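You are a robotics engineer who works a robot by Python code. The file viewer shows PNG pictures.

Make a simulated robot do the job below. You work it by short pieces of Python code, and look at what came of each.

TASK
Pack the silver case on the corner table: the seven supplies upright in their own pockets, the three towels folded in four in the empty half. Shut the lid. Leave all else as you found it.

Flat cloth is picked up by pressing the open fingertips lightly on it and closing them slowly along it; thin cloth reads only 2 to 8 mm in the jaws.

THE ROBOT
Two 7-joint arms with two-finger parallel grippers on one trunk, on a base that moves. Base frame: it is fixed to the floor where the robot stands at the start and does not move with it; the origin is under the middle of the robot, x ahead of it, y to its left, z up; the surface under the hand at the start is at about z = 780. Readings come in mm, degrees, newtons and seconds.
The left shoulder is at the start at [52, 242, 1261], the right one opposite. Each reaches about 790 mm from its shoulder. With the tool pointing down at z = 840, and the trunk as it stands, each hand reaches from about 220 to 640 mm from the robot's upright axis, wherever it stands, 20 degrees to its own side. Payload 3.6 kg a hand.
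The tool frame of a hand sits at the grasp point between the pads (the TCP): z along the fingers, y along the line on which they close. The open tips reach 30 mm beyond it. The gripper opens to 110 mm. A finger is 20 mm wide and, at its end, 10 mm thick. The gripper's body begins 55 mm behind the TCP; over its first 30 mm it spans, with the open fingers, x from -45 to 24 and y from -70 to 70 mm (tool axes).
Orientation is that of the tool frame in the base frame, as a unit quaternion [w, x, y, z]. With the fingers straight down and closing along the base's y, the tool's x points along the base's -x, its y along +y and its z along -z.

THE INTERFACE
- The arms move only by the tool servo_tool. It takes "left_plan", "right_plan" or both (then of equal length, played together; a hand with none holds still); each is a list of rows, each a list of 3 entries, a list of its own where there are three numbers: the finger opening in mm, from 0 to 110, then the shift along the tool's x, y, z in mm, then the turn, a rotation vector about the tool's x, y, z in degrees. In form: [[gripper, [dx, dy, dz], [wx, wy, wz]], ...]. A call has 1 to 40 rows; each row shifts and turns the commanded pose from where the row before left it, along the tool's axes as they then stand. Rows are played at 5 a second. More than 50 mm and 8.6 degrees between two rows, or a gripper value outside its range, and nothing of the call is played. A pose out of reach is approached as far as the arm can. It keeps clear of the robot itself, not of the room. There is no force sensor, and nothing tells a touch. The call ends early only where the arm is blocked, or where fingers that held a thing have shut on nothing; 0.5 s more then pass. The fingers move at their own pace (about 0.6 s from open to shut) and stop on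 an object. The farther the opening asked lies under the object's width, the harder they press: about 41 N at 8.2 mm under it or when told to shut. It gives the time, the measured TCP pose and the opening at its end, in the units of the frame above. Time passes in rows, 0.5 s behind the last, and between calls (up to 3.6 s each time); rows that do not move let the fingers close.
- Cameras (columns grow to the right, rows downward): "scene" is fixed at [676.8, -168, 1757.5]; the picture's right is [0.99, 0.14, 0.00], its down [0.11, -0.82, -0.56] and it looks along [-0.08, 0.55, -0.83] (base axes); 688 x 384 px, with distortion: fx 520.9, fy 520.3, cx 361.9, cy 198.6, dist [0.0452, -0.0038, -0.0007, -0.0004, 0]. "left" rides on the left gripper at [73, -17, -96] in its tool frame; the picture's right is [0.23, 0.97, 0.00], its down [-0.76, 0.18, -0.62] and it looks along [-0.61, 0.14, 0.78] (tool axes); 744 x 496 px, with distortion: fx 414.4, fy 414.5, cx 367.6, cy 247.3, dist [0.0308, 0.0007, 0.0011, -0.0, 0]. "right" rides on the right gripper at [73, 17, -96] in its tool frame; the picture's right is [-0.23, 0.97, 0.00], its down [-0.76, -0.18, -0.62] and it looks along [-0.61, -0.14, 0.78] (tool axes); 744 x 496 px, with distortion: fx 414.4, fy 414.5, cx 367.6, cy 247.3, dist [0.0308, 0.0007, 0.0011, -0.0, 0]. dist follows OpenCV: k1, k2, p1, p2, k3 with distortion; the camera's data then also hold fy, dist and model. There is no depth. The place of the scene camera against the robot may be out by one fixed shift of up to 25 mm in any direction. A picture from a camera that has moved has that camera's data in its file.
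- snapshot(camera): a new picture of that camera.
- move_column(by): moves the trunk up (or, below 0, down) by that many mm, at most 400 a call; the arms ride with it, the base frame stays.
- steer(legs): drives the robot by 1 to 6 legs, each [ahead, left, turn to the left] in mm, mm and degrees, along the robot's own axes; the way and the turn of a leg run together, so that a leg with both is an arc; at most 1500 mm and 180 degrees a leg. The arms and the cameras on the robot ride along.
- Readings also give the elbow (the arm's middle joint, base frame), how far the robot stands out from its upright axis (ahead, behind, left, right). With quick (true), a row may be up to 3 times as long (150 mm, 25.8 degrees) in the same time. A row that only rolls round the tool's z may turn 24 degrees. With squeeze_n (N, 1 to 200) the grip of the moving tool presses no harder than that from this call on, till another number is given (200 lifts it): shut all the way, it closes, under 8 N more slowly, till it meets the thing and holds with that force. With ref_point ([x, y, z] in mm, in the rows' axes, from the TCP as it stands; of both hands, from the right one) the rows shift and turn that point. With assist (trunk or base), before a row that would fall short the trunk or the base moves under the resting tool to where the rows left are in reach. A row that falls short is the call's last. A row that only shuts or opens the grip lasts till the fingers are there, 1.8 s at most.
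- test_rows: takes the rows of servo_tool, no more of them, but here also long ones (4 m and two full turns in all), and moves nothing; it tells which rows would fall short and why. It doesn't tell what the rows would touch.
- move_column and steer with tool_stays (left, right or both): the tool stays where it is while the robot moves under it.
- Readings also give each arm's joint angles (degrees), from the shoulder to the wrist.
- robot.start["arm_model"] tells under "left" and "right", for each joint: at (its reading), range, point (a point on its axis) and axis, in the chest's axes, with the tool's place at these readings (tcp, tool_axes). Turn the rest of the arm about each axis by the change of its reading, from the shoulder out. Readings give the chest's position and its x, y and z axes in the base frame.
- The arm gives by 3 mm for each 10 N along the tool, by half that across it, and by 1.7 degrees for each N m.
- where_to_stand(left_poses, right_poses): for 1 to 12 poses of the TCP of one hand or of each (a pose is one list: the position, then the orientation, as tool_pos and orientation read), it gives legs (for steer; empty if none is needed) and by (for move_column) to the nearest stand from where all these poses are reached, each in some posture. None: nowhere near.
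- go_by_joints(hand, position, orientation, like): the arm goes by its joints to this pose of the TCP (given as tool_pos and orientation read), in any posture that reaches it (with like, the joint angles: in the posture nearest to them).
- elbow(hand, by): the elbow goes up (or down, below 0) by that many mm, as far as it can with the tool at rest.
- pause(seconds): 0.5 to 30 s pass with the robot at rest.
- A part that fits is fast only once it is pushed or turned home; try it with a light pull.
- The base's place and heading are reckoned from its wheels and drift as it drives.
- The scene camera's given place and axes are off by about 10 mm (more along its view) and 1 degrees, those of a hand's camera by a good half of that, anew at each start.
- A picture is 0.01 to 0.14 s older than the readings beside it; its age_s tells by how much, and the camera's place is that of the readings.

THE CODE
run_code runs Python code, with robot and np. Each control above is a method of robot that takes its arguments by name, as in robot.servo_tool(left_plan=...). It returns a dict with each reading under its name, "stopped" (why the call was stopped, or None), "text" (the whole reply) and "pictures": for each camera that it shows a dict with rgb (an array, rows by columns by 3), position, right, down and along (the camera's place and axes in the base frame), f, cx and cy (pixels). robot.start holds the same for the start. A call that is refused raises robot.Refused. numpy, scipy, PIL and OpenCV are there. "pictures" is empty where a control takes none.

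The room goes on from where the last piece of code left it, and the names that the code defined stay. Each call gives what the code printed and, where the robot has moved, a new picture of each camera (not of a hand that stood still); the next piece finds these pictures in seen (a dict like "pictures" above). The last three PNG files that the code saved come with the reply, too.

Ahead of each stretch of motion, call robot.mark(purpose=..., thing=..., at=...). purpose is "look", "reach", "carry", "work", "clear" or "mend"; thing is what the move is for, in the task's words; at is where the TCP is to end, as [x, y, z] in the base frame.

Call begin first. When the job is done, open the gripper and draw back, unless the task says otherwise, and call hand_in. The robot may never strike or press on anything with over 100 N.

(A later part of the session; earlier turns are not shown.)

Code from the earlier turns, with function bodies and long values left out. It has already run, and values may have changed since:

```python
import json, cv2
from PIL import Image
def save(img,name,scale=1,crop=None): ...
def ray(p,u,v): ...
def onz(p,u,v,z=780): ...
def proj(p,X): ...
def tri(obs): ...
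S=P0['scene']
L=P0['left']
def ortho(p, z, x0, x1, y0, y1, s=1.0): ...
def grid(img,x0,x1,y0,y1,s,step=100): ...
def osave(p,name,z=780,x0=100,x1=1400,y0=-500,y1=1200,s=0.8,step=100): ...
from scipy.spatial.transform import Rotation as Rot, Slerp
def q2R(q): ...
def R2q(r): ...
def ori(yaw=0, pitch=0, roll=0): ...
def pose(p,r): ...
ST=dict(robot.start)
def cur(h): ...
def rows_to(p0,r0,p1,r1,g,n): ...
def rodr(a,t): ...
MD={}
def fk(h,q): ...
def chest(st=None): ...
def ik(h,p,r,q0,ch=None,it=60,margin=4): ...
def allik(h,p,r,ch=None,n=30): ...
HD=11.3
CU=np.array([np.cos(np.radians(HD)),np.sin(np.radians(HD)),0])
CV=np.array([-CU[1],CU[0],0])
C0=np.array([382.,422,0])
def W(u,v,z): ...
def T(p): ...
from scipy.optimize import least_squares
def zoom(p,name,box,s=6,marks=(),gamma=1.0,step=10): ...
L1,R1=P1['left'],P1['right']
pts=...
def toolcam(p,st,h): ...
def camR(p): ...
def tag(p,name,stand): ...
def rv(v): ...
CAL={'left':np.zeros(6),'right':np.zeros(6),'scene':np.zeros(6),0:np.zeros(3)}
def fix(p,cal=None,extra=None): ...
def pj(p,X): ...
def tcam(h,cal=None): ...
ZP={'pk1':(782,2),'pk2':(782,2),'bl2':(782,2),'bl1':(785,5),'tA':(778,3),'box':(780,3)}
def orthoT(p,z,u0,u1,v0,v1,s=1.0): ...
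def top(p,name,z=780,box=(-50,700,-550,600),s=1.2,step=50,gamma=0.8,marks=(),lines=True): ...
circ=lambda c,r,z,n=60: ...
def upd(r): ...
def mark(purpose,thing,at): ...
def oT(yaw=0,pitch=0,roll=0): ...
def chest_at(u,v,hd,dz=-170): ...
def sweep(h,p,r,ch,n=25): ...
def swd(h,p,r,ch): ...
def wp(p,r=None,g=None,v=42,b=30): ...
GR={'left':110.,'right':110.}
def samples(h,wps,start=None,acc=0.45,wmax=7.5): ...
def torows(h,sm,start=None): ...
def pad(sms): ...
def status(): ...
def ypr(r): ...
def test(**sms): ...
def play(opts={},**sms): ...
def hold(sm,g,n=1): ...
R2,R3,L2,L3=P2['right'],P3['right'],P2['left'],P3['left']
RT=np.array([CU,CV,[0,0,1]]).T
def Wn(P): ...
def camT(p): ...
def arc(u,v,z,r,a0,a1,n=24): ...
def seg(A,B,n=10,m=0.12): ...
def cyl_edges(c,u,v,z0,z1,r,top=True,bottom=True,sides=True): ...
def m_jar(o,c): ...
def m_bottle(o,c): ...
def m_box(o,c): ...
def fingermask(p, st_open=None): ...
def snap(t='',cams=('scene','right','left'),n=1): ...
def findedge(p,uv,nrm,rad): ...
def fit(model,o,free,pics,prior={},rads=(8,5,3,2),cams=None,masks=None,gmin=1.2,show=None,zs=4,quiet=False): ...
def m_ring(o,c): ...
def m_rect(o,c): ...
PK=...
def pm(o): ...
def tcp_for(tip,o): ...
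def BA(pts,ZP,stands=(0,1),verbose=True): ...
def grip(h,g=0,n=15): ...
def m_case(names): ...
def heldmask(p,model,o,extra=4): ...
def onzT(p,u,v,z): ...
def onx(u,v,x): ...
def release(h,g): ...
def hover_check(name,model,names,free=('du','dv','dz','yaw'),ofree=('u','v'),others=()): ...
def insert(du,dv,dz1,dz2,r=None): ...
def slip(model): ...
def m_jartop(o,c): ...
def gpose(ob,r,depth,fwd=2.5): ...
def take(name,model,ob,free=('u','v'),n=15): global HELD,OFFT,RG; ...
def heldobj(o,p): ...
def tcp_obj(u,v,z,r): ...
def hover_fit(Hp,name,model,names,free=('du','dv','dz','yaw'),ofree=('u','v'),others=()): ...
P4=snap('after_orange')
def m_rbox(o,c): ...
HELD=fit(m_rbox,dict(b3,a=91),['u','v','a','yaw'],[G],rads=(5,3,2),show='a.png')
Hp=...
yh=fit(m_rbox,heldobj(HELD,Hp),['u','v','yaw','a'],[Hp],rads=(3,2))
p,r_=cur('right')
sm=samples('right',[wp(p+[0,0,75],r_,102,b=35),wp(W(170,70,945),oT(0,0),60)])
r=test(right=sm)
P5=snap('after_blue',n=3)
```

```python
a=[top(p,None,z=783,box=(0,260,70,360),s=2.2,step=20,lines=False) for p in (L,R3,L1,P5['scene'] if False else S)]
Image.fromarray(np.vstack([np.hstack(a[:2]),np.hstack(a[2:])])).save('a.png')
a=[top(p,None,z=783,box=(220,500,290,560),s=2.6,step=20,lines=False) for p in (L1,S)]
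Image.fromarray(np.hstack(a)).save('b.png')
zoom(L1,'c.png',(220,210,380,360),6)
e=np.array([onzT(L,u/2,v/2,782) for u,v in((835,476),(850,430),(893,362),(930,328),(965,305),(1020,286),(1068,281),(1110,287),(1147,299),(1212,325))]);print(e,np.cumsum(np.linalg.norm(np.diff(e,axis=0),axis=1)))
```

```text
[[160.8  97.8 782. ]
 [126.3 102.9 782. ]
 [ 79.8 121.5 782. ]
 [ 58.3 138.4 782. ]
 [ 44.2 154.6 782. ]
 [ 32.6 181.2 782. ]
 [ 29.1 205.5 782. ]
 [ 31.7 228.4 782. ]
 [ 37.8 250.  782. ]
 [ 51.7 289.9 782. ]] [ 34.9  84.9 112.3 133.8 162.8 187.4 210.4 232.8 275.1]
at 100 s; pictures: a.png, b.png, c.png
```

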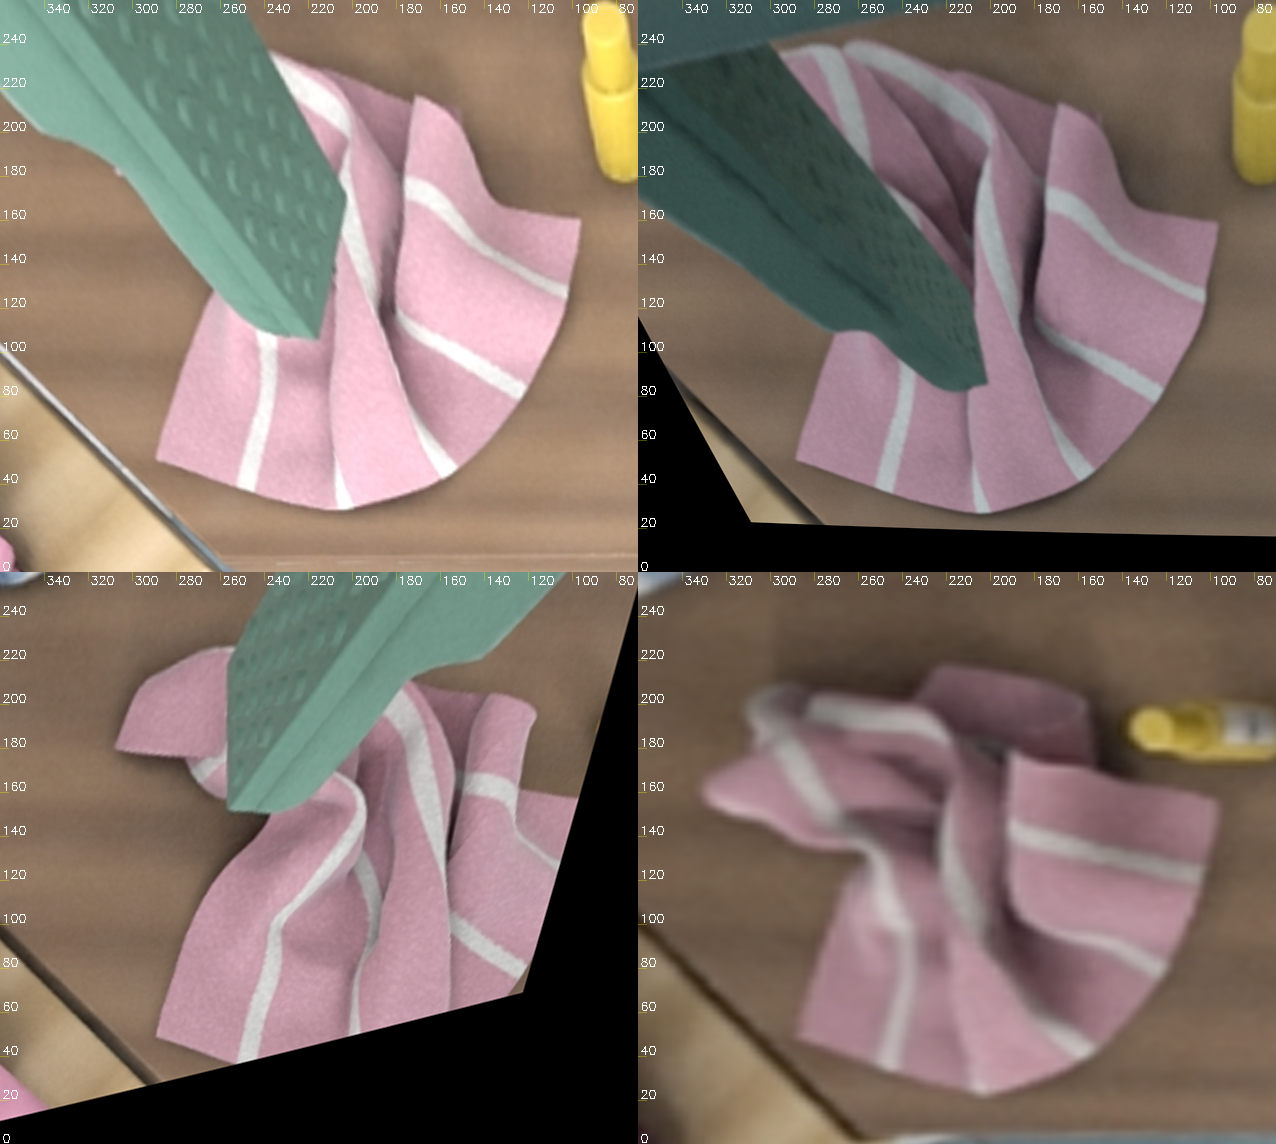

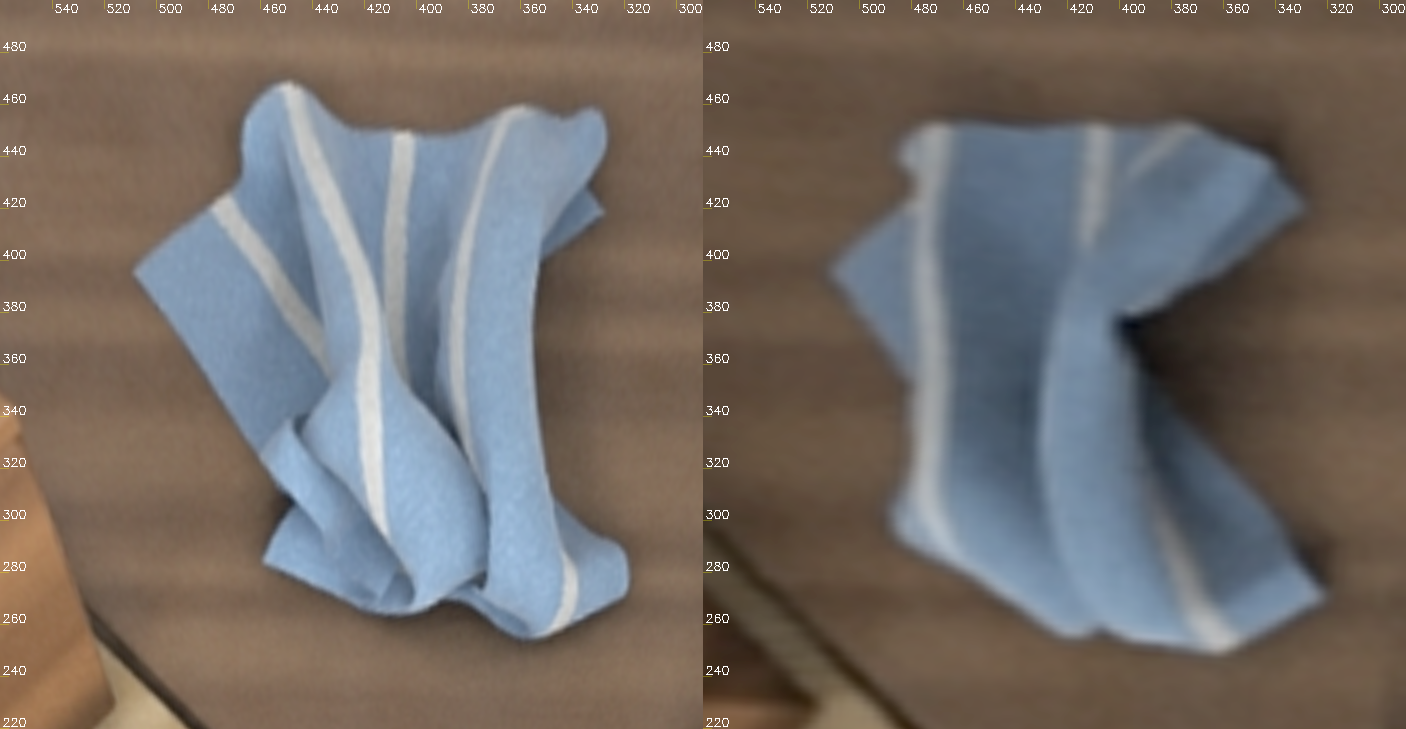

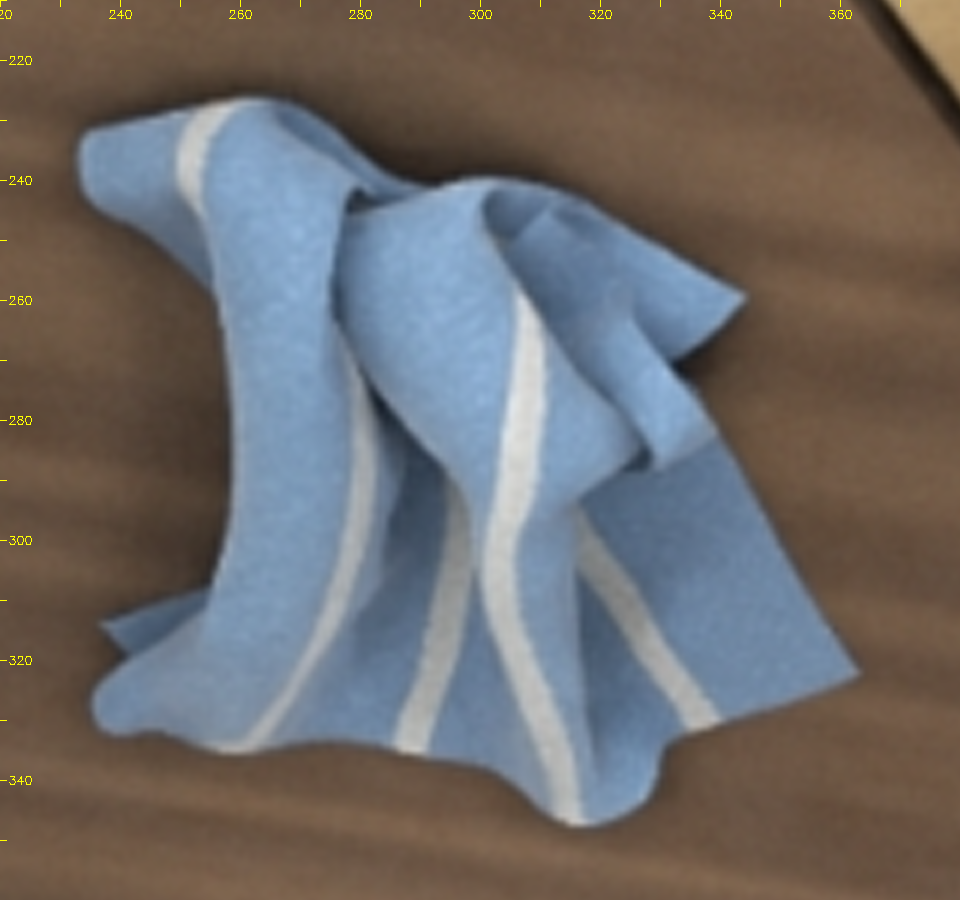

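```python
mark('reach','the pink towel',W(146,124,810))
r=upd(robot.steer(legs=[[0,0,-20]],tool_stays='right'));print(r['text'])
STAND=3
P6=snap('turn2',n=2);status()
for h in('right','left'):
    c,Rc=chest();print(h,'shoulder',T(c+Rc@MD[h]['pt'][1]))
```

```text
time_s: 103.5
left_tool_pos: [375.0, 810.6, 997.9]
left_orientation: [-0.003, -0.029, 1.0, 0.002]
left_opening: 110.0
left_joint angles: [21.5, 134.8, -31.9, 133.5, 133.6, -60.4, 32.4]
left_elbow: [141.8, 836.1, 1357.9]
right_tool_pos: [534.0, 528.4, 945.6]
right_orientation: [-0.003, -0.103, 0.995, 0.0]
right_opening: 59.7
right_joint angles: [111.1, -15.2, -105.6, 70.2, -100.5, 91.4, -133.4]
right_elbow: [484.9, 249.1, 1194.8]
trunk travel left (down, up): [-265.0, 499.0]
robot x, y, heading: [102.5, 355.1, 3.4]
stands out: [500.0, 310.0, 550.0, 310.0]
chest position: [168.0, 362.6, 1151.3]
chest axes: [[0.9815, 0.0603, -0.1815], [-0.0614, 0.9981, -0.0002], [0.1812, 0.0113, 0.9834]]
right [169.9  74.6 945.6] yaw/pitch/roll [ 0.5 -0.3  0. ] open 59.7 q [ 111.  -15. -106.   70. -100.   91. -133.] elb [  67. -190. 1195.]
left [ 69.3 382.4 997.9] yaw/pitch/roll [-8.  -0.3  0.2] open 110.0 q [ 22. 135. -32. 134. 134. -60.  32.] elb [-154.  453. 1358.]
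chest [-221.5  -16.3 1151.3] t 103.5
right shoulder [-235.2 -258.7 1148. ]
left shoulder [-169.8  220.3 1148. ]
at 104 s; pictures: scene, right, left
```

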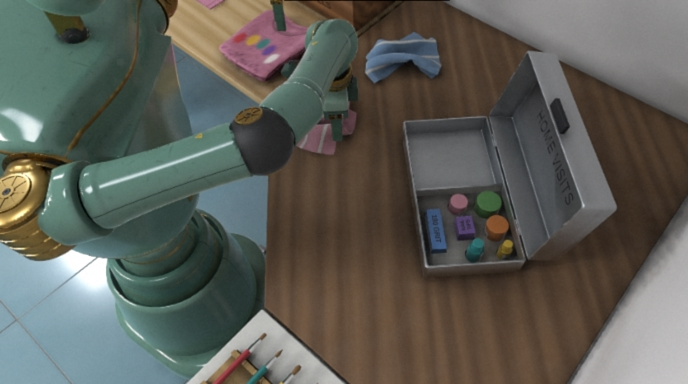

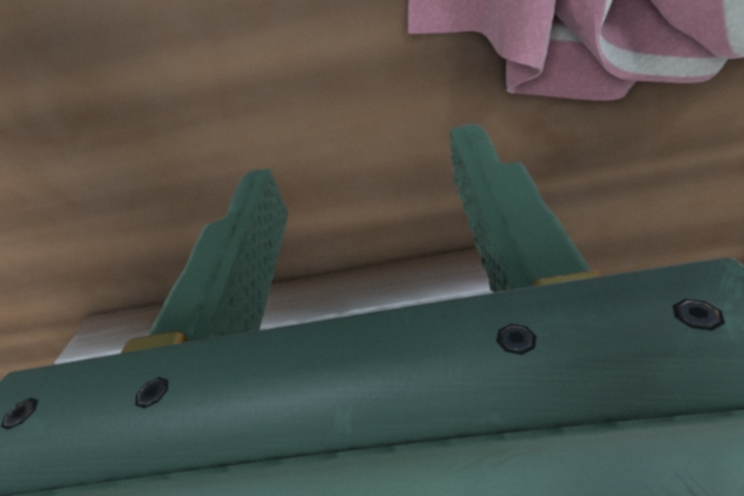

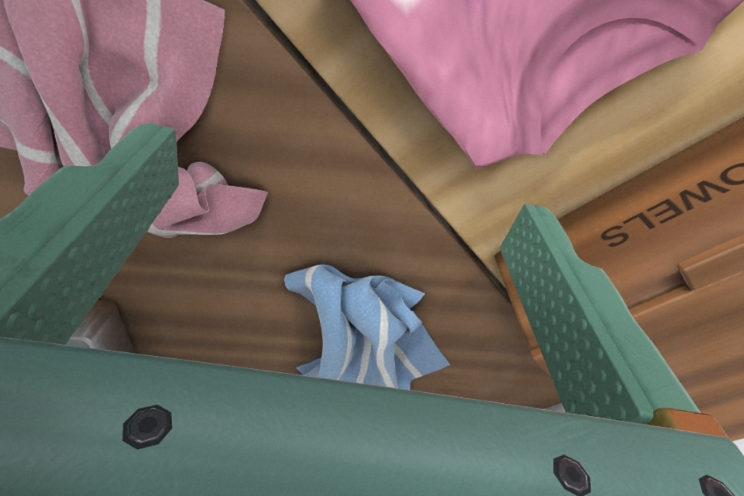

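```python
R6,L6,R5,L4=P6['right'],P6['left'],P5['right'],P4['left']
a=[zoom(p,None,(x-15,y-15,x+15,y+15),8,gamma=0.7,step=5) for p,x,y in((R6,408,33),(R5,407,33),(L6,225,10),(L6,449,366),(L6,425,294),(L4,50,116))]
b=[zoom(p,None,(x-15,y-15,x+15,y+15),8,gamma=0.7,step=5) for p,x,y in((L6,495,255),(L4,275,345),(L6,297,367),(L6,268,192),(L1,226,164),(R6,508,93))]
Image.fromarray(np.vstack([np.hstack(a),np.hstack(b)])).save('a.png')
```

```text
at 104 s; pictures: a.png
```

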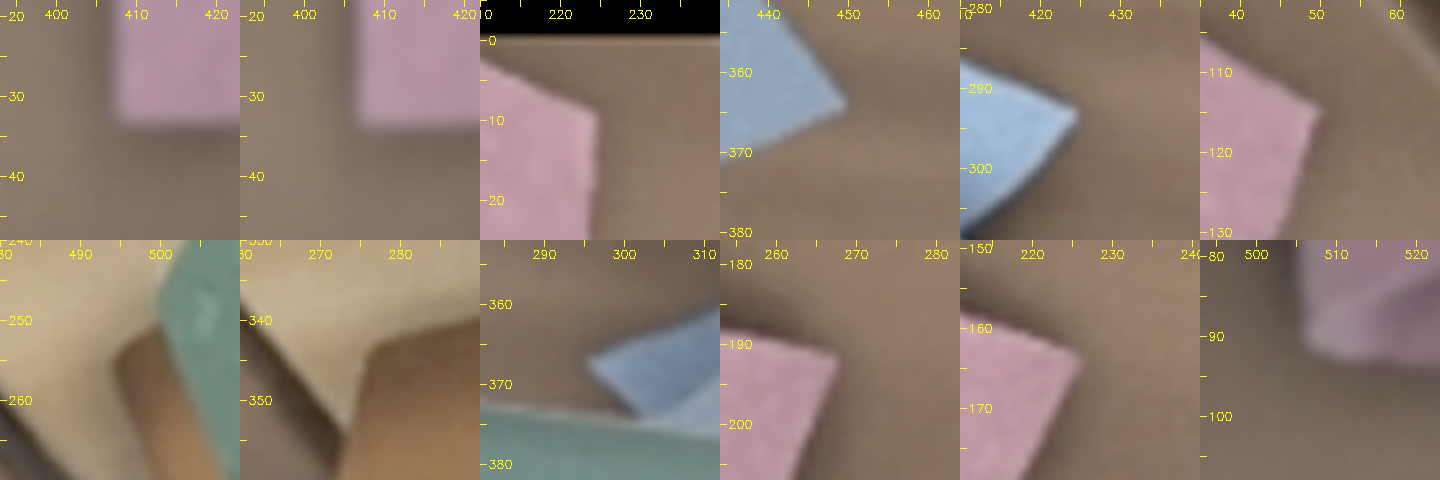

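```python
CP=np.array([382.,422,0]);HD0=11.3;GS=np.zeros(3)
def fix(p,cal=None,extra=None):
    ba=cal is not None;cal=cal or CAL
    Rc=camR(p);c=cal[p['cam']];pos=p['position']+Rc@c[:3];Rc=Rc@rv(c[3:])
    if extra is not None: pos=pos+extra[:3];Rc=rv(extra[3:])@Rc
    if p['cam']!='scene' and p['stand'] in cal:
        s=cal[p['stand']];Rz=rv([0,0,s[2]]);pos=Rz@(pos-CP)+CP+[s[0],s[1],0];Rc=Rz@Rc
    if not ba and p['stand']!=-1:
        Rz=rv([0,0,-GS[2]]);pos=Rz@(pos-CP-[GS[0],GS[1],0])+CP;Rc=Rz@Rc
    return dict(p,position=pos,right=Rc[:,0],down=Rc[:,1],along=Rc[:,2])
def setstand(s):
    global GS,C0,HD,CU,CV,RT
    GS=np.array(CAL[s]);C0=rv([0,0,-GS[2]])@np.array([-GS[0],-GS[1],0])+CP;HD=HD0-GS[2]
    CU=np.array([np.cos(np.radians(HD)),np.sin(np.radians(HD)),0]);CV=np.array([-CU[1],CU[0],0]);RT=np.array([CU,CV,[0,0,1]]).T
pts['pk1']+=[(R5,406.6,33.8),(R6,407.4,33.4)]
pts['pk2']+=[(L6,224.6,9.4),(L4,50,114.6)]
pts['bl2']+=[(L6,450,364)]
pts['box']+=[(L6,494,255.2),(L4,276,343.6)]
pts['bl3']=[(L6,424.8,293.3),(L1,344.3,259.6)]
pts['bl4']=[(L6,295.3,367.6),(L1,236.5,314.2),(S,441,66)]
pts['pk3']=[(L6,267.8,191.8),(L1,226,163.8)]
CAL[3]=np.zeros(3)
cal,X,sh,EX=BA(pts,ZP,stands=(0,1,3));CAL.update(cal);setstand(3);status()
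```

```text
left finger [-0.1  0.5  0.2 -0.8  0.  -0.  -0.1  0.3]
right finger [-0.6 -0.4  0.9  0.3  0.4 -0.4 -0.3 -0.2 -0.1  0.2  0.1  0.  -0.2  0.5]
pk1 [158.9  96.4 784.1] [ 0.5 -0.2 -0.7 -0.6 -0.3  0.2  0.8  0.2  0.1 -0.3 -0.1 -0.  -0.   0. ]
pk2 [ 52.9 289.6 782. ] [-0.1 -0.7 -0.3 -0.1  0.2 -0.3  0.   0.2 -0.  -0.   0.1  0.1 -0.2 -0.1]
bl1 [274.  317.7 786.8] [ 0.3 -0.5 -0.2 -0.2]
bl2 [400.7 509.1 782.6] [ 0.4 -0.8  0.  -0.6 -0.1  0.2]
tA [   7.7 -269.7  776.7] [ 0.1  0.3  0.3  0.1 -0.1 -0.1]
box [233.1 515.6 783.4] [ 0.6  0.4  0.2 -0.  -1.   0.4  0.2 -0.5  0.4  0.2]
cFL [327.5 144.5 830.4] [-0.1 -0.5  0.  -0.5 -0.1  0.4]
cFR [ 330.6 -226.7  830.5] [ 1.2 -1.3 -0.5 -0.5 -0.2 -0.5  0.1  0.1]
yel [189.7  76.8 844. ] [-0.2  0.5  0.3  0.9  0.4 -0.1 -0.4  0.1  0.  -0.4]
pink [  80.  -102.4  824. ] [ 0.   0.3  0.5  0.2 -0.1 -0.3 -0.2 -0.3  0.   1.  -0.  -0.5]
green [ 161.4 -329.   824.6] [-0.4 -0.2 -0.3  0.2  0.2  0. ]
teal [  94.8 -216.9  849.6] [-0.2  0.1  0.1  0.1]
pur [ 90.3   2.6 825.3] [-0.3  0.6  0.1  0.3  0.1 -0.1]
ppink [416.5 -81.2 802.9] [-0.1  0.1  0.1  0.1]
pteal [ 430.4 -196.1  803. ] [ 0. -0. -0. -0.]
ppur [ 422.6 -139.4  801.8] [-0.1  0.1  0.1  0.1]
pu1 [ 69.4 -14.  817.2] [-0.1  0.2  0.1 -0.3 -0.1  0.1]
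pu2 [ 80.5  26.9 817.4] [ 0.1  0.1 -0.1 -0.4  0.   0.3]
pu3 [113.2  18.1 818.6] [-0.  -0.2 -0.2 -0.1  0.2  0.3]
pu4 [102.  -23.4 817.2] [ 0.2  0.3  0.  -0.2 -0.2 -0. ]
bl3 [287.3 459.4 784.6] [-0.   0.1  0.1 -0.1]
bl4 [445.8 324.6 766.5] [-0.1  0.   0.5  1.1 -1.4 16.7]
pk3 [179.1 310.5 791.2] [-0.   0.   0.  -0.1]
{'left': array([ 4.33, -1.4 ,  9.03,  0.48, -0.07, -0.24]), 'right': array([ 0.72,  4.73,  1.5 , -0.18,  0.4 , -0.12]), 'scene': array([ -0.46,  10.92, -12.41,  -1.43,   0.29,   0.49]), 0: array([ 4.13, -2.97,  0.17]), 1: array([ 1.23, -2.41,  0.05]), 3: array([ 1.63, -4.29, -0.19])} [-0.25  1.05 -0.04  0.91] 91.2792502431601
[[ 0.15 -0.02 -0.67 -0.04  0.11 -0.01]
 [ 0.43  0.17 -0.45  0.02 -0.01 -0.1 ]
 [-0.61 -0.13  0.81  0.01  0.01  0.09]
 [ 0.32  0.43 -0.25  0.07  0.03 -0.14]
 [-0.07 -0.5  -0.05 -0.04  0.01 -0.01]
 [ 0.15 -0.28  0.01 -0.02 -0.01 -0.  ]
 [ 0.24  0.06 -0.09 -0.   -0.08  0.03]
 [-0.07 -0.1   0.   -0.01  0.   -0.01]
 [-0.14  0.27 -0.32 -0.   -0.01  0.  ]
 [-0.7  -0.11  0.52 -0.01  0.02  0.04]
 [-0.14  0.01  0.05 -0.01  0.01  0.02]
 [ 0.39  0.28  0.38 -0.02 -0.05  0.05]]
right [170.9  69.5 945.6] yaw/pitch/roll [ 0.3 -0.3  0. ] open 59.7 q [ 111.  -15. -106.   70. -100.   91. -133.] elb [  67. -194. 1195.]
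left [ 71.3 377.7 997.9] yaw/pitch/roll [-8.2 -0.3  0.2] open 110.0 q [ 22. 135. -32. 134. 134. -60.  32.] elb [-152.  449. 1358.]
chest [-220.8  -20.1 1151.3] t 103.5
at 104 s; pictures: none, as the robot has not moved
```

```python
pts['bl4']=pts['bl4'][:2]
GS=np.zeros(3);C0=CP.copy();HD=HD0;CU=np.array([np.cos(np.radians(HD)),np.sin(np.radians(HD)),0]);CV=np.array([-CU[1],CU[0],0])
cal,X,sh,EX=BA(pts,ZP,stands=(0,1,3),verbose=False);CAL.update(cal);print({k:T(X[k]) for k in('pk1','pk2','bl1','bl2','bl3','bl4','box')});setstand(3)
def tip(u,v,z,r): return W(u,v,z)-30*r.apply([0,0,1])
def oR(yaw,lean=0,leandir=0):
    # yaw about the vertical, then fingers lean by `lean` degrees toward table direction leandir (0=+u, 90=+v)
    a=np.radians(leandir+HD);return Rot.from_rotvec(-np.radians(lean)*np.array([-np.sin(a),np.cos(a),0]))*oT(yaw)
def both(keysR,keysL,v=35,b=30,start=None):
    # keys: (tip position in table axes, orientation, opening[, speed, blend]); both hands share one timing
    hs=('right','left');ks=(keysR,keysL);n=len(keysR);ts=np.linspace(0,n,200*n+1);PP=[];RR=[];GG=[]
    for h,k in zip(hs,ks):
        p0,r0,g0=start[h] if start else (*cur(h),GR[h])
        Pn=np.array([p0]+[tip(*a[0],a[1]) for a in k]);P=np.stack([np.interp(ts,np.arange(n+1),Pn[:,j]) for j in range(3)],1)
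        for i in range(1,n):
            bb=keysR[i-1][4] if len(keysR[i-1])>4 else b
            la=np.linalg.norm(Pn[i]-Pn[i-1]);lb=np.linalg.norm(Pn[i+1]-Pn[i]);bb=min(bb,la/2,lb/2)
            if bb<0.5:continue
            fa,fb=bb/la,bb/lb;m=(ts>=i-fa)&(ts<=i+fb);t=ts[m];s=np.where(t<i,(t-(i-fa))/fa/2,0.5+(t-i)/fb/2)[:,None]
            P[m]=(1-s)**2*(Pn[i]+(Pn[i-1]-Pn[i])*fa)+2*s*(1-s)*Pn[i]+s*s*(Pn[i]+(Pn[i+1]-Pn[i])*fb)
        PP.append(P);RR.append(Slerp(np.arange(n+1),Rot.concatenate([r0]+[a[1] for a in k])));GG.append([g0]+[a[2] for a in k])
    dp=np.max([np.linalg.norm(np.diff(P,axis=0),axis=1) for P in PP],0);dr=np.max([np.degrees((s(ts[:-1]).inv()*s(ts[1:])).magnitude()) for s in RR],0)
    vm=np.array([(keysR[min(int(t),n-1)][3] if len(keysR[min(int(t),n-1)])>3 else v) for t in ts[:-1]],float)
    dl=np.maximum(np.maximum(dp,dr*42/7.5),1e-6);vl=np.minimum(dl/np.maximum(np.maximum(dp/vm,dr/7.5),1e-9),45)
    a=42*0.3;vv=np.r_[1.5,vl[1:],1.5]
    for i in range(1,len(vv)):vv[i]=min(vv[i],np.sqrt(vv[i-1]**2+2*a*dl[i-1]))
    for i in range(len(vv)-2,-1,-1):vv[i]=min(vv[i],np.sqrt(vv[i+1]**2+2*a*dl[i]))
    tt=np.r_[0,np.cumsum(2*dl/(vv[1:]+vv[:-1]))];N=max(1,int(np.ceil(tt[-1])));tq=np.clip(np.interp(np.arange(1,N+1)*tt[-1]/N,tt,ts),0,n)
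    return {h:[(np.array([np.interp(t,ts,P[:,j]) for j in range(3)]),s(t),float(np.interp(t,np.arange(n+1),g))) for t in tq] for h,P,s,g in zip(hs,PP,RR,GG)}
def corner(c,e,n,din=25,dside=14):
    e=np.array(e,float);e/=np.linalg.norm(e);n=np.array(n,float);n-=e*(n@e);n/=np.linalg.norm(n);return np.array(c)+e*dside+n*din
qR=corner((159,96.5),(-.99,.15),(0,1));qL=corner((52.5,289.5),(-.33,-.94),(1,0));print(qR,qL)
yR,yL=-8.6,-109.3;V0=20;HW=122
o90=oT(-90)
kR=[((*qR,830),oT(yR),36),((*qR,781),oT(yR),36,12,0),((qR[0],qR[1]-10,900),oT(yR-15),0),((230,V0-HW,1050),o90,0),((290,V0-HW,1040),o90,0),((50,V0-HW,850),o90,0),((170,V0-HW,900),o90,0),((275,V0-HW,795),o90,0)]
kL=[((*qL,830),oT(yL),36),((*qL,781),oT(yL),36,12,0),((qL[0]+20,qL[1]-15,900),oT(yL+5),0),((230,V0+HW,1050),o90,0),((290,V0+HW,1040),o90,0),((50,V0+HW,850),o90,0),((170,V0+HW,900),o90,0),((275,V0+HW,795),o90,0)]
r=test(**both(kR,kL))
for h,k in(('right',kR),('left',kL)):print(h,[round(swd(h,tip(*a[0],a[1]),a[1],chest())) for a in k])
```

```text
{'left': array([ 4.32, -1.2 ,  9.08,  0.56, -0.07, -0.2 ]), 'right': array([ 0.54,  4.65,  1.49, -0.21,  0.47, -0.15]), 'scene': array([ -4.83,  11.63, -13.35,  -1.38,   0.52,   0.26]), 0: array([ 4.24, -3.24,  0.24]), 1: array([ 1.3 , -2.57,  0.02]), 3: array([ 1.6 , -4.31, -0.19])} [-0.24  1.04 -0.03  0.97] 32.858175463452184
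{'pk1': array([159. ,  96.5, 784. ]), 'pk2': array([ 52.6, 289.6, 782.2]), 'bl1': array([274. , 318.3, 786.8]), 'bl2': array([399.7, 508.5, 782.8]), 'bl3': array([284.2, 458.4, 787.2]), 'bl4': array([423.9, 326.8, 781.5]), 'box': array([232.2, 515.1, 784. ])}
[148.9 123.3] [ 71.5 268. ]
51 rows; test: left hand would fall short: row 25, 26 (row 25: joint 1, 2 at its end (1 is at the shoulder); short by 5.0 mm and 0.0 degrees; another posture of the arm reaches the last pose; with assist the robot looks for a place from which the rows are in reach)
right hand would fall short: row 9, 10 (row 9: joint 2 at its end (1 is at the shoulder); short by 12.0 mm and 0.0 degrees; another posture of the arm reaches the last pose; with assist the robot looks for a place from which the rows are in reach)
right [553, 564, 538, 507, 561, 337, 437, 551]
left [264, 286, 264, 423, 478, 243, 347, 469]
at 104 s; pictures: scene
```

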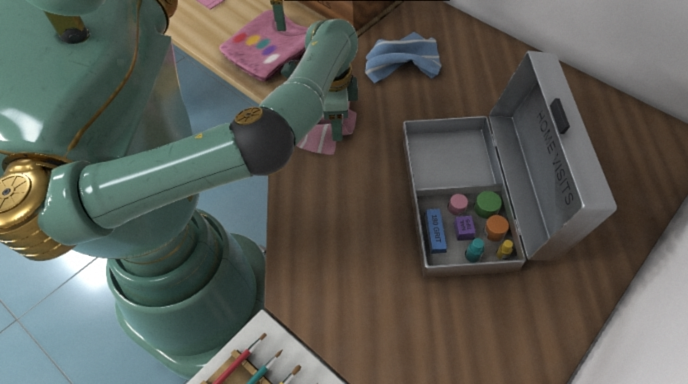

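```python
def sp1(w,p,q):
    p=p-w*(w@p);q=q-w*(w@q);return np.arctan2(w@np.cross(p,q),p@q)
def dec3(w1,w2,w3,Rm):
    p=w3;q=Rm@w3;c=w1@w2;al=(c*(w2@p)-w1@q)/(c*c-1);be=(c*(w1@q)-w2@p)/(c*c-1);x=np.cross(w1,w2)
    g2=(1-al*al-be*be-2*al*be*c)/(x@x);out=[]
    if g2<0:return out
    for s in(1,-1):
        z=al*w1+be*w2+s*np.sqrt(g2)*x;t2=sp1(w2,p,z);t1=sp1(w1,z,q);R3=(rodr(w1,t1)@rodr(w2,t2)).T@Rm
        y=np.cross(w3,w2);out.append(np.degrees([t1,t2,sp1(w3,y,R3@y)]))
    return out
def aik(h,p,r,ch=None,phis=range(-180,180,10)):
    m=MD[h];c,Rc=ch or chest();Rl=Rc.T@r.as_matrix();Sh=m['pt'][1];wl=Rc.T@(p-190*r.apply([0,0,1])-c)-Sh;d=np.linalg.norm(wl)
    qs=np.linspace(10,144,135);wv=lambda q4:m['pt'][3]+rodr(m['ax'][3],np.radians(q4-m['at'][3]))@(m['pt'][5]-m['pt'][3])-Sh
    if 'ds' not in m:m['ds']=np.array([np.linalg.norm(wv(a)) for a in qs])
    if d>m['ds'][0] or d<m['ds'][-1]:return []
    q4=np.interp(-d,-m['ds'],qs);w0=wv(q4);e0=m['pt'][3]-Sh;R4=rodr(m['ax'][3],np.radians(q4-m['at'][3]))
    def fr(a,b):
        a=a/np.linalg.norm(a);b=b-a*(a@b);b/=np.linalg.norm(b);return np.array([a,b,np.cross(a,b)]).T
    n=wl/d;up=Rc.T@[0,0,1];up=up-n*(n@up);up/=np.linalg.norm(up);outw=np.cross(n,up)*(1 if h=='right' else -1);res=[]
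    for ph in phis:
        Rs=fr(wl,np.cos(np.radians(ph))*up+np.sin(np.radians(ph))*outw)@fr(w0,e0).T
        for a in dec3(*m['ax'][:3],Rs):
            for b in dec3(*m['ax'][4:],(Rs@R4).T@Rl@m['Rt'].T):
                q=np.r_[a+m['at'][:3],q4,b+m['at'][4:]];mid=m['rng'].mean(1);q=(q-mid+180)%360-180+mid
                mg=np.minimum(q-m['rng'][:,0],m['rng'][:,1]-q);mg[3]=99
                if mg.min()>0:res.append((ph,q,mg.min(),T(c+Rc@(Sh+Rs@e0))))
    return res
def showik(h,p,r,ch=None,zmin=900):
    rs_=[a for a in aik(h,p,r,ch) if a[3][2]>zmin and a[0]>-30];print(h,T(p).round(),'d',round(swd(h,p,r,ch or chest())))
    for sb in(0,1):
        for wb in(1,-1):
            g=[a for a in rs_ if (a[1][1]>90)==sb and a[1][5]*wb>0]
            if g:
                b=max(g,key=lambda a:a[2]);print('   J2>90' if sb else '   J2<90','J6'+'-+'[wb>0],'phi',min(a[0] for a in g),max(a[0] for a in g),'best',b[0],b[1].round(),round(b[2]),'elbow',b[3].round())
for h,k in(('right',kR),('left',kL)):
    for i in(1,3,5,7):showik(h,tip(*k[i][0],k[i][1]),k[i][1])
```

```text
right [149. 123. 811.] d 564
right [ 230. -102. 1080.] d 507
   J2<90 J6+ phi 20 110 best 80 [ 118.   10.  -93.   77. -112.  116.  -70.] 33 elbow [  56. -331. 1240.]
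   J2<90 J6- phi 50 110 best 110 [ 100.    7.  -66.   77.  145. -150. -148.] 14 elbow [  73. -318. 1158.]
right [  50. -102.  880.] d 337
   J2<90 J6+ phi 20 110 best 80 [ 102.   19. -107.  123. -125.   90.  -20.] 39 elbow [  55. -381. 1146.]
   J2<90 J6- phi 30 120 best 110 [  75.   21.  -81.  123.  114. -127. -135.] 37 elbow [  23. -386. 1021.]
right [ 275. -102.  825.] d 551
   J2<90 J6+ phi 40 170 best 100 [  83.    4.  -87.   59. -136.  100.  -73.] 27 elbow [  63. -294. 1058.]
   J2<90 J6- phi 40 170 best 50 [ 105.   -4. -131.   59.  138.  -68.  154.] 16 elbow [  78. -262. 1154.]
left [ 71. 268. 811.] d 286
   J2<90 J6+ phi 70 100 best 80 [  64.   80.  -86.  135. -143.   86.  112.] 21 elbow [ -59.  506. 1101.]
   J2<90 J6- phi 70 130 best 90 [ 25.  76. -43. 135.  90. -97. -18.] 67 elbow [ -83.  505. 1062.]
   J2>90 J6+ phi 30 60 best 40 [ -44.  128.    7.  135. -129.   45.  147.] 19 elbow [  39.  435. 1235.]
   J2>90 J6- phi 20 60 best 40 [-44. 128.   7. 135.  74. -45. -10.] 19 elbow [  39.  435. 1235.]
left [ 230.  142. 1080.] d 423
   J2<90 J6+ phi 50 110 best 80 [ 127.   45. -103.  102. -108.  113.  116.] 43 elbow [  75.  386. 1250.]
   J2<90 J6- phi 50 110 best 80 [ 127.   45. -103.  102.  146. -113.   10.] 18 elbow [  75.  386. 1250.]
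   J2>90 J6+ phi 50 90 best 80 [ -53.  135.   77.  102. -108.  113.  116.] 12 elbow [  75.  386. 1250.]
   J2>90 J6- phi 50 90 best 80 [ -53.  135.   77.  102.  146. -113.   10.] 12 elbow [  75.  386. 1250.]
left [ 50. 142. 880.] d 243
   J2<90 J6+ phi 70 110 best 90 [  87.   56.  -96.  144. -141.  104.  154.] 18 elbow [  56.  430. 1099.]
   J2<90 J6- phi 50 120 best 90 [  87.   56.  -96.  144.  104. -104.   39.] 51 elbow [  56.  430. 1099.]
   J2>90 J6+ phi 70 70 best 70 [ -65.  131.   53.  144. -128.   80.  170.] 1 elbow [  79.  405. 1188.]
   J2>90 J6- phi 50 70 best 60 [-55. 137.  42. 144.  94. -68.  34.] 10 elbow [  86.  381. 1229.]
left [275. 142. 825.] d 469
   J2<90 J6+ phi 50 160 best 80 [  93.   40. -104.   89. -120.   85.  124.] 43 elbow [ 108.  359. 1109.]
   J2<90 J6- phi 50 160 best 100 [  75.   40.  -77.   89.  104. -104.   -2.] 60 elbow [  90.  362. 1046.]
at 104 s; pictures: none, as the robot has not moved
```

```python
def chest_turn(dh,du=0,dv=0):
    c,Rc=chest();rb=np.array([*ST['robot x, y, heading'][:2],0]);Rz=rv([0,0,dh]);return Rz@(c-rb)+rb+du*CU+dv*CV,Rz@Rc
def bestmg(h,p,r,ch,wb):
    g=[a for a in aik(h,p,r,ch,range(20,150,10)) if a[3][2]>930 and a[1][5]*wb>0 and a[1][1]<110]
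    return round(max(a[2] for a in g)) if g else None
for dh in(0,6,10,14):
    ch=chest_turn(dh);print(dh,[[ (bestmg(h,tip(*a[0],a[1]),a[1],ch,wb),round(swd(h,tip(*a[0],a[1]),a[1],ch))) for a in k] for h,k,wb in(('right',kR,1),('left',kL,-1))])
```

```text
0 [[(None, 553), (None, 564), (2, 538), (33, 507), (25, 561), (39, 337), (39, 437), (27, 551)], [(62, 264), (67, 286), (46, 264), (18, 423), (21, 478), (51, 243), (44, 347), (60, 469)]]
6 [[(8, 531), (7, 542), (10, 515), (43, 482), (36, 535), (37, 312), (45, 411), (37, 526)], [(62, 285), (68, 305), (45, 287), (18, 448), (23, 503), (50, 269), (44, 374), (54, 494)]]
10 [[(14, 516), (13, 527), (16, 500), (49, 464), (43, 517), (36, 295), (44, 393), (42, 509)], [(61, 300), (62, 320), (45, 304), (19, 466), (24, 521), (49, 287), (44, 392), (47, 511)]]
14 [[(20, 500), (19, 512), (22, 483), (48, 447), (49, 500), (34, 278), (43, 375), (43, 492)], [(57, 316), (58, 335), (45, 321), (20, 483), (26, 538), (49, 304), (43, 410), (39, 529)]]
at 104 s; pictures: none, as the robot has not moved
```

```python
mark('reach','the pink towel',tip(*qR,800,oT(yR)))
r=upd(robot.steer(legs=[[0,0,10]],tool_stays='both'));STAND=4;status()
P7=snap('turn3',n=2)
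showik('left',tip(*qL,835,oT(yL)),oT(yL))
r=test(**both(kR[:1],kL[:1]))
r=test(**both(kR,kL))
```

```text
right [171.6  66.  945.4] yaw/pitch/roll [-0.1 -0.   0. ] open 59.7 q [ 112.   -1. -107.   84. -102.   89. -123.] elb [ 111. -209. 1205.]
left [ 73.6 375.  998.1] yaw/pitch/roll [-8.4 -0.3  0.4] open 110.0 q [  0. 134.  -5. 128. 136. -62.  36.] elb [-147.  462. 1353.]
chest [-220.2   -9.  1151.4] t 105.6
left [ 71. 268. 865.] d 297
   J2<90 J6+ phi 60 130 best 80 [ 100.   66. -110.  132. -131.   89.  111.] 33 elbow [ -63.  511. 1137.]
   J2<90 J6- phi 60 130 best 90 [  78.   67.  -86.  132.  104. -101.  -14.] 60 elbow [ -78.  513. 1094.]
   J2>90 J6+ phi 40 70 best 60 [ -52.  125.   35.  132. -118.   66.  124.] 14 elbow [ -33.  483. 1218.]
   J2>90 J6- phi 40 70 best 60 [-52. 125.  35. 132.  99. -66. -20.] 14 elbow [ -33.  483. 1218.]
17 rows; test: every row is in reach
51 rows; test: left hand would fall short: row 17, 18, 24, 25, 26 (row 17: joint 1, 2 at its end (1 is at the shoulder); short by 50.0 mm and 2.0 degrees; another posture of the arm reaches the last pose; with assist the robot looks for a place from which the rows are in reach)
at 106 s; pictures: scene, right
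```

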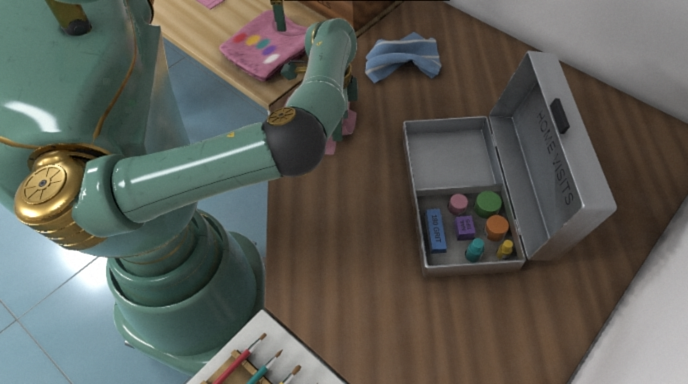

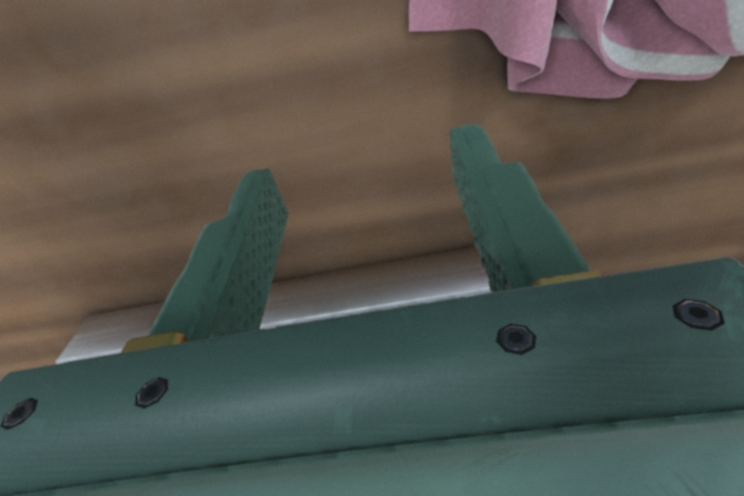

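```python
R7,L7=P7['right'],P7['left']
def corner_refine(p,uv,rad=6):
    g=cv2.cvtColor(p['rgb'],cv2.COLOR_RGB2GRAY).astype('f4');c=np.array([[uv]],'f4')
    cv2.cornerSubPix(g,c,(rad,rad),(-1,-1),(3,40,0.01));return c[0,0].astype(float)
def reg(stand,obs,prior=None):
    # obs: (picture, known point in reference frame, pixel guess or None)
    CAL[stand]=np.array(prior if prior is not None else CAL[stand-1],float);ms=[]
    for p,Xr,uv in obs:
        if uv is None: uv=corner_refine(p,corner_refine(p,pj(fix(p,CAL),Xr)[0],9),4)
        ms.append(uv)
    s0=CAL[stand].copy()
    def res(s):
        cal=dict(CAL);cal[stand]=s;return np.concatenate([pj(fix(p,cal),Xr)[0]-uv for (p,Xr,_),uv in zip(obs,ms)]+[(s-s0)/[10,10,0.4]])
    s=least_squares(res,s0,loss='soft_l1');CAL[stand]=s.x;print('stand',stand,np.round(s.x,2),'res',s.fun[:-3],np.array(ms).ravel());setstand(stand)
reg(4,[(R7,X['pk1'],None),(L7,X['pk2'],None),(L7,X['bl2'],None),(L7,X['bl3'],None),(L7,X['pk3'],None)],prior=CAL[3]*0.5)
tp=tip(*qL,885,oT(yL));sol=[a for a in aik('left',tp,oT(yL)) if a[0]==90 and a[1][5]<0 and a[1][1]<90][0][1];print(sol)
def jpath(h,q1,n=10):
    q0=np.array(ST[h+'_joint angles']);c,Rc=chest()
    for t in np.linspace(0,1,n+1):
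        tt,Rm,pp,_=fk(h,q0+(q1-q0)*t);print(T(c+Rc@tt).round(),'dir',(RT.T@Rc@Rm[:,2]*100).round(),'elbow',T(c+Rc@pp[3]).round())
jpath('left',sol)
```

```text
stand 4 [ 1.4 -3.   0.1] res [-0.7  0.3  0.6  0.1  0.1 -0.3 -0.1 -0.5  0.3 -0.2] [408.6  30.9 224.4   8.3 449.4 363.7 424.8 292.9 267.7 191.2]
[  89.9   67.9  -87.9  134.6  115.2 -105.7  -11. ]
[ 72. 377. 999.] dir [  -0.    1. -100.] elbow [-150.  462. 1353.]
[ 53. 400. 995.] dir [   1.   -3. -100.] elbow [-185.  487. 1331.]
[ 36. 411. 983.] dir [   1.   -7. -100.] elbow [-211.  507. 1300.]
[ 25. 409. 966.] dir [ -0. -13. -99.] elbow [-227.  523. 1264.]
[ 20. 398. 949.] dir [ -1. -18. -98.] elbow [-232.  535. 1227.]
[ 21. 379. 932.] dir [ -3. -22. -98.] elbow [-225.  543. 1191.]
[ 26. 355. 920.] dir [ -5. -23. -97.] elbow [-207.  546. 1159.]
[ 35. 330. 911.] dir [ -6. -22. -97.] elbow [-181.  545. 1135.]
[ 46. 305. 908.] dir [ -7. -17. -98.] elbow [-149.  539. 1120.]
[ 58. 284. 909.] dir [ -5. -10. -99.] elbow [-113.  530. 1116.]
[ 71. 268. 915.] dir [  -0.    0. -100.] elbow [ -77.  516. 1123.]
at 106 s; pictures: none, as the robot has not moved
```

```python
mark('reach','the pink towel',tip(*qL,781,oT(yL)))
r=upd(robot.go_by_joints(hand='left',position=[float(a) for a in tp],orientation=R2q(oT(yL)),like=[float(a) for a in sol]))
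r=test(**both(kR,kL))
sm=both([((*qR,822),oT(yR),36)],[((*qL,822),oT(yL),36)])
play(opts=dict(squeeze_n=200),**sm);status()
P8=snap('pre_pink_corners',n=2)
```

```text
40 rows; test: every row is in reach
right 6 rows; err [0.2 0.6 0.2] 0.32 open 37.4
left 6 rows; err [0.5 0.3 0.1] 0.12 open 35.9
right [149.1 123.9 852.2] yaw/pitch/roll [-8.4  0.2 -0.1] open 37.4 q [ 101.  -13. -111.   73. -107.   83. -109.] elb [ 103. -145. 1140.]
left [ 72.  268.3 852.1] yaw/pitch/roll [-109.3    0.1   -0.1] open 35.9 q [ 79.  66. -88. 131. 101. -98. -15.] elb [ -77.  512. 1092.]
chest [-220.2   -8.7 1151.6] t 110.9
at 111 s; pictures: scene, right, left
```

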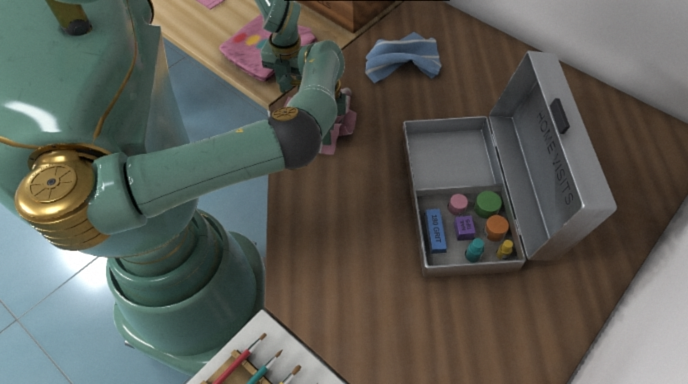

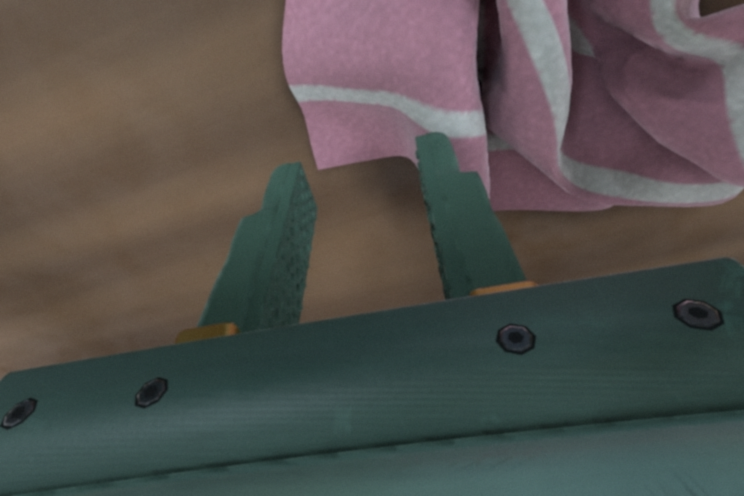

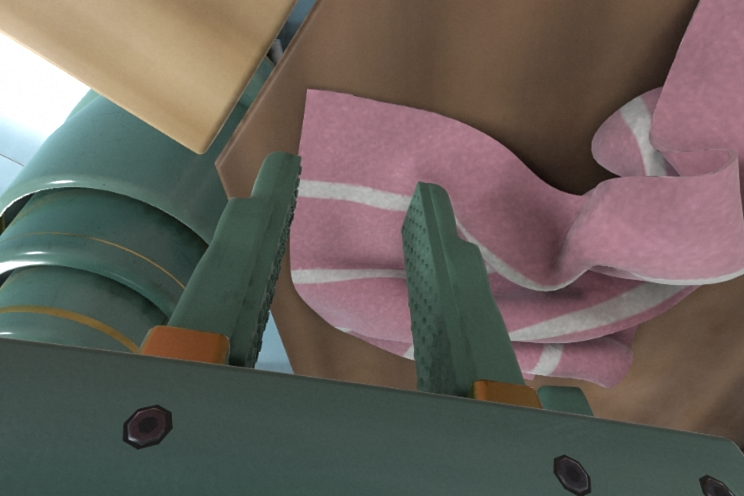

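```python
R8,L8=P8['right'],P8['left']
cr=corner_refine(R8,(317,169),5);cl=corner_refine(L8,(307,89),5);print(cr,cl)
print(T(tri([(fix(R8),*cr),(fix(R7),408.6,30.9)])[0]),T(tri([(fix(L8),*cl),(fix(L7),224.4,8.3)])[0]))
print(onzT(R8,*cr,783),onzT(L8,*cl,783))
def foot(p,pos,r,g,z=783):
    out=[]
    for s in(-1,1):
        c=[pos+r.apply([x,s*y,30]) for x,y in((-10,g/2),(10,g/2),(10,g/2+9),(-10,g/2+9))]
        for i in range(4):out.append(seg(c[i],c[(i+1)%4],8,0))
    return pj(fix(p),np.vstack(out))
a=zoom(R8,None,(260,60,500,220),3,[foot(R8,tip(*qR,783,oT(yR)),oT(yR),36)]);b=zoom(L8,None,(260,60,500,220),3,[foot(L8,tip(*qL,783,oT(yL)),oT(yL),36)])
Image.fromarray(np.hstack([a,b])).save('a.png')
```

```text
[317.6 169.3] [306.6  88.5]
[159.6  97.1 781.9] [ 53.5 288.6 775.6]
[159.3  97.6 783. ] [ 54.9 292.  783. ]
at 111 s; pictures: a.png
```

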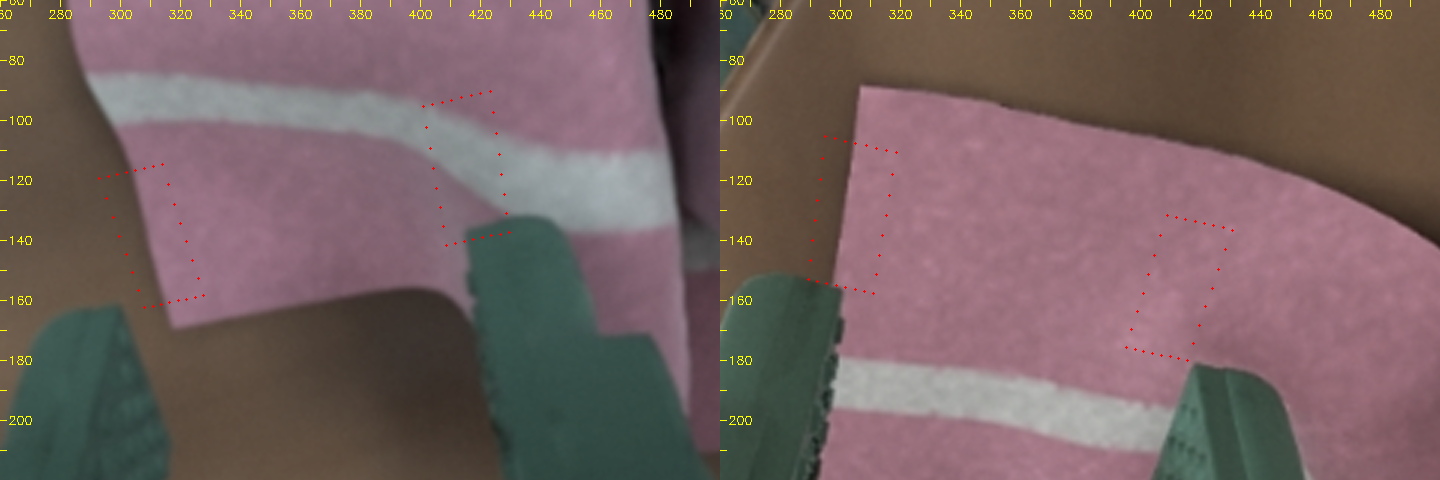

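```python
qR=qR+[0.3,2];qL=qL+[3,0]
sm=both([((*qR,792),oT(yR),36,15,0),((*qR,780.5),oT(yR),36,4,0)],[((*qL,792),oT(yL),36),((*qL,780.5),oT(yL),36)])
play(**sm);status()
P9=snap('touch',('right','left'))
```

```text
right 6 rows; err [-0.  -0.1  2.4] 0.47 open 33.5
left 6 rows; err [-0.7 -0.6  3.3] 0.26 open 35.9
right [149.2 125.2 812.9] yaw/pitch/roll [-8.6 -0.1  0.5] open 33.5 q [  96.  -14. -114.   69. -108.   79. -108.] elb [  98. -140. 1112.]
left [ 73.8 267.5 813.8] yaw/pitch/roll [-109.3   -0.1    0.2] open 35.9 q [ 73.  64. -90. 127.  93. -93. -18.] elb [ -75.  506. 1074.]
chest [-220.7   -9.6 1151.7] t 112.7
at 113 s; pictures: scene, right, left
```

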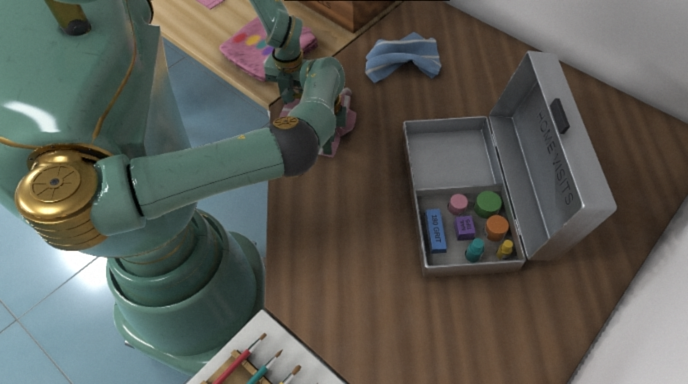

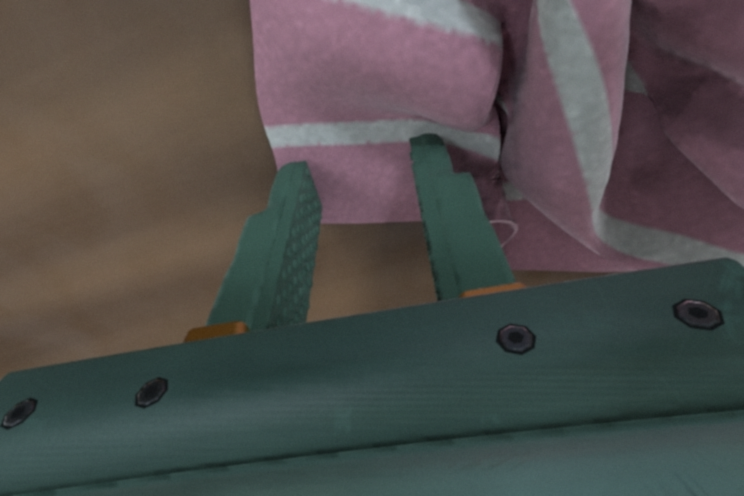

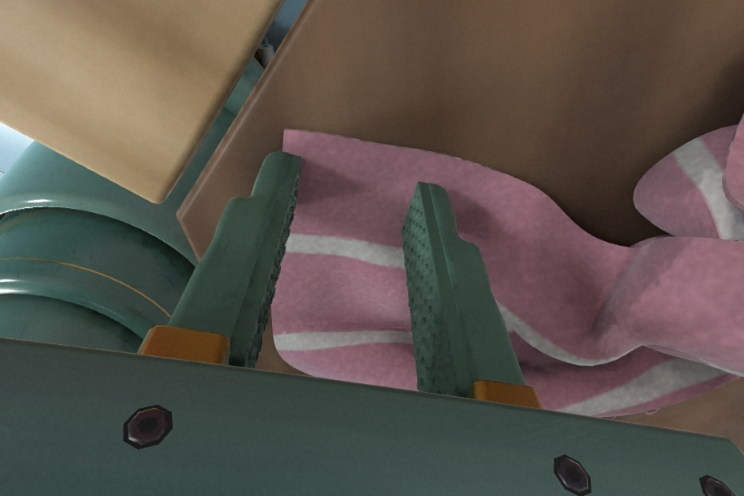

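```python
def pinch(hands,step=5,dz=0.7,gend=0):
    n=int(np.ceil(max(ST[h+'_opening']-gend for h in hands)/step));pl={}
    for h in hands:
        g0=ST[h+'_opening'];_,r=cur(h);dn=[float(a) for a in r.inv().apply([0,0,-dz])]
        pl[h+'_plan']=[[round(float(g0+(gend-g0)*(i+1)/n),1),dn if i==0 else [0,0,0.0],[0,0,0]] for i in range(n)]+[[gend,[0,0,0],[0,0,0]]];GR[h]=gend
    r=upd(robot.servo_tool(**pl));print({h:(ST[h+'_opening'],T(cur(h)[0])) for h in hands})
pinch(('right','left'))
P10=snap('pinched',('right','left'))
```

```text
{'right': (2.0, array([149.2, 125.1, 812.8])), 'left': (2.3, array([ 74.1, 267.2, 813.7]))}
at 116 s; pictures: scene, right, left
```

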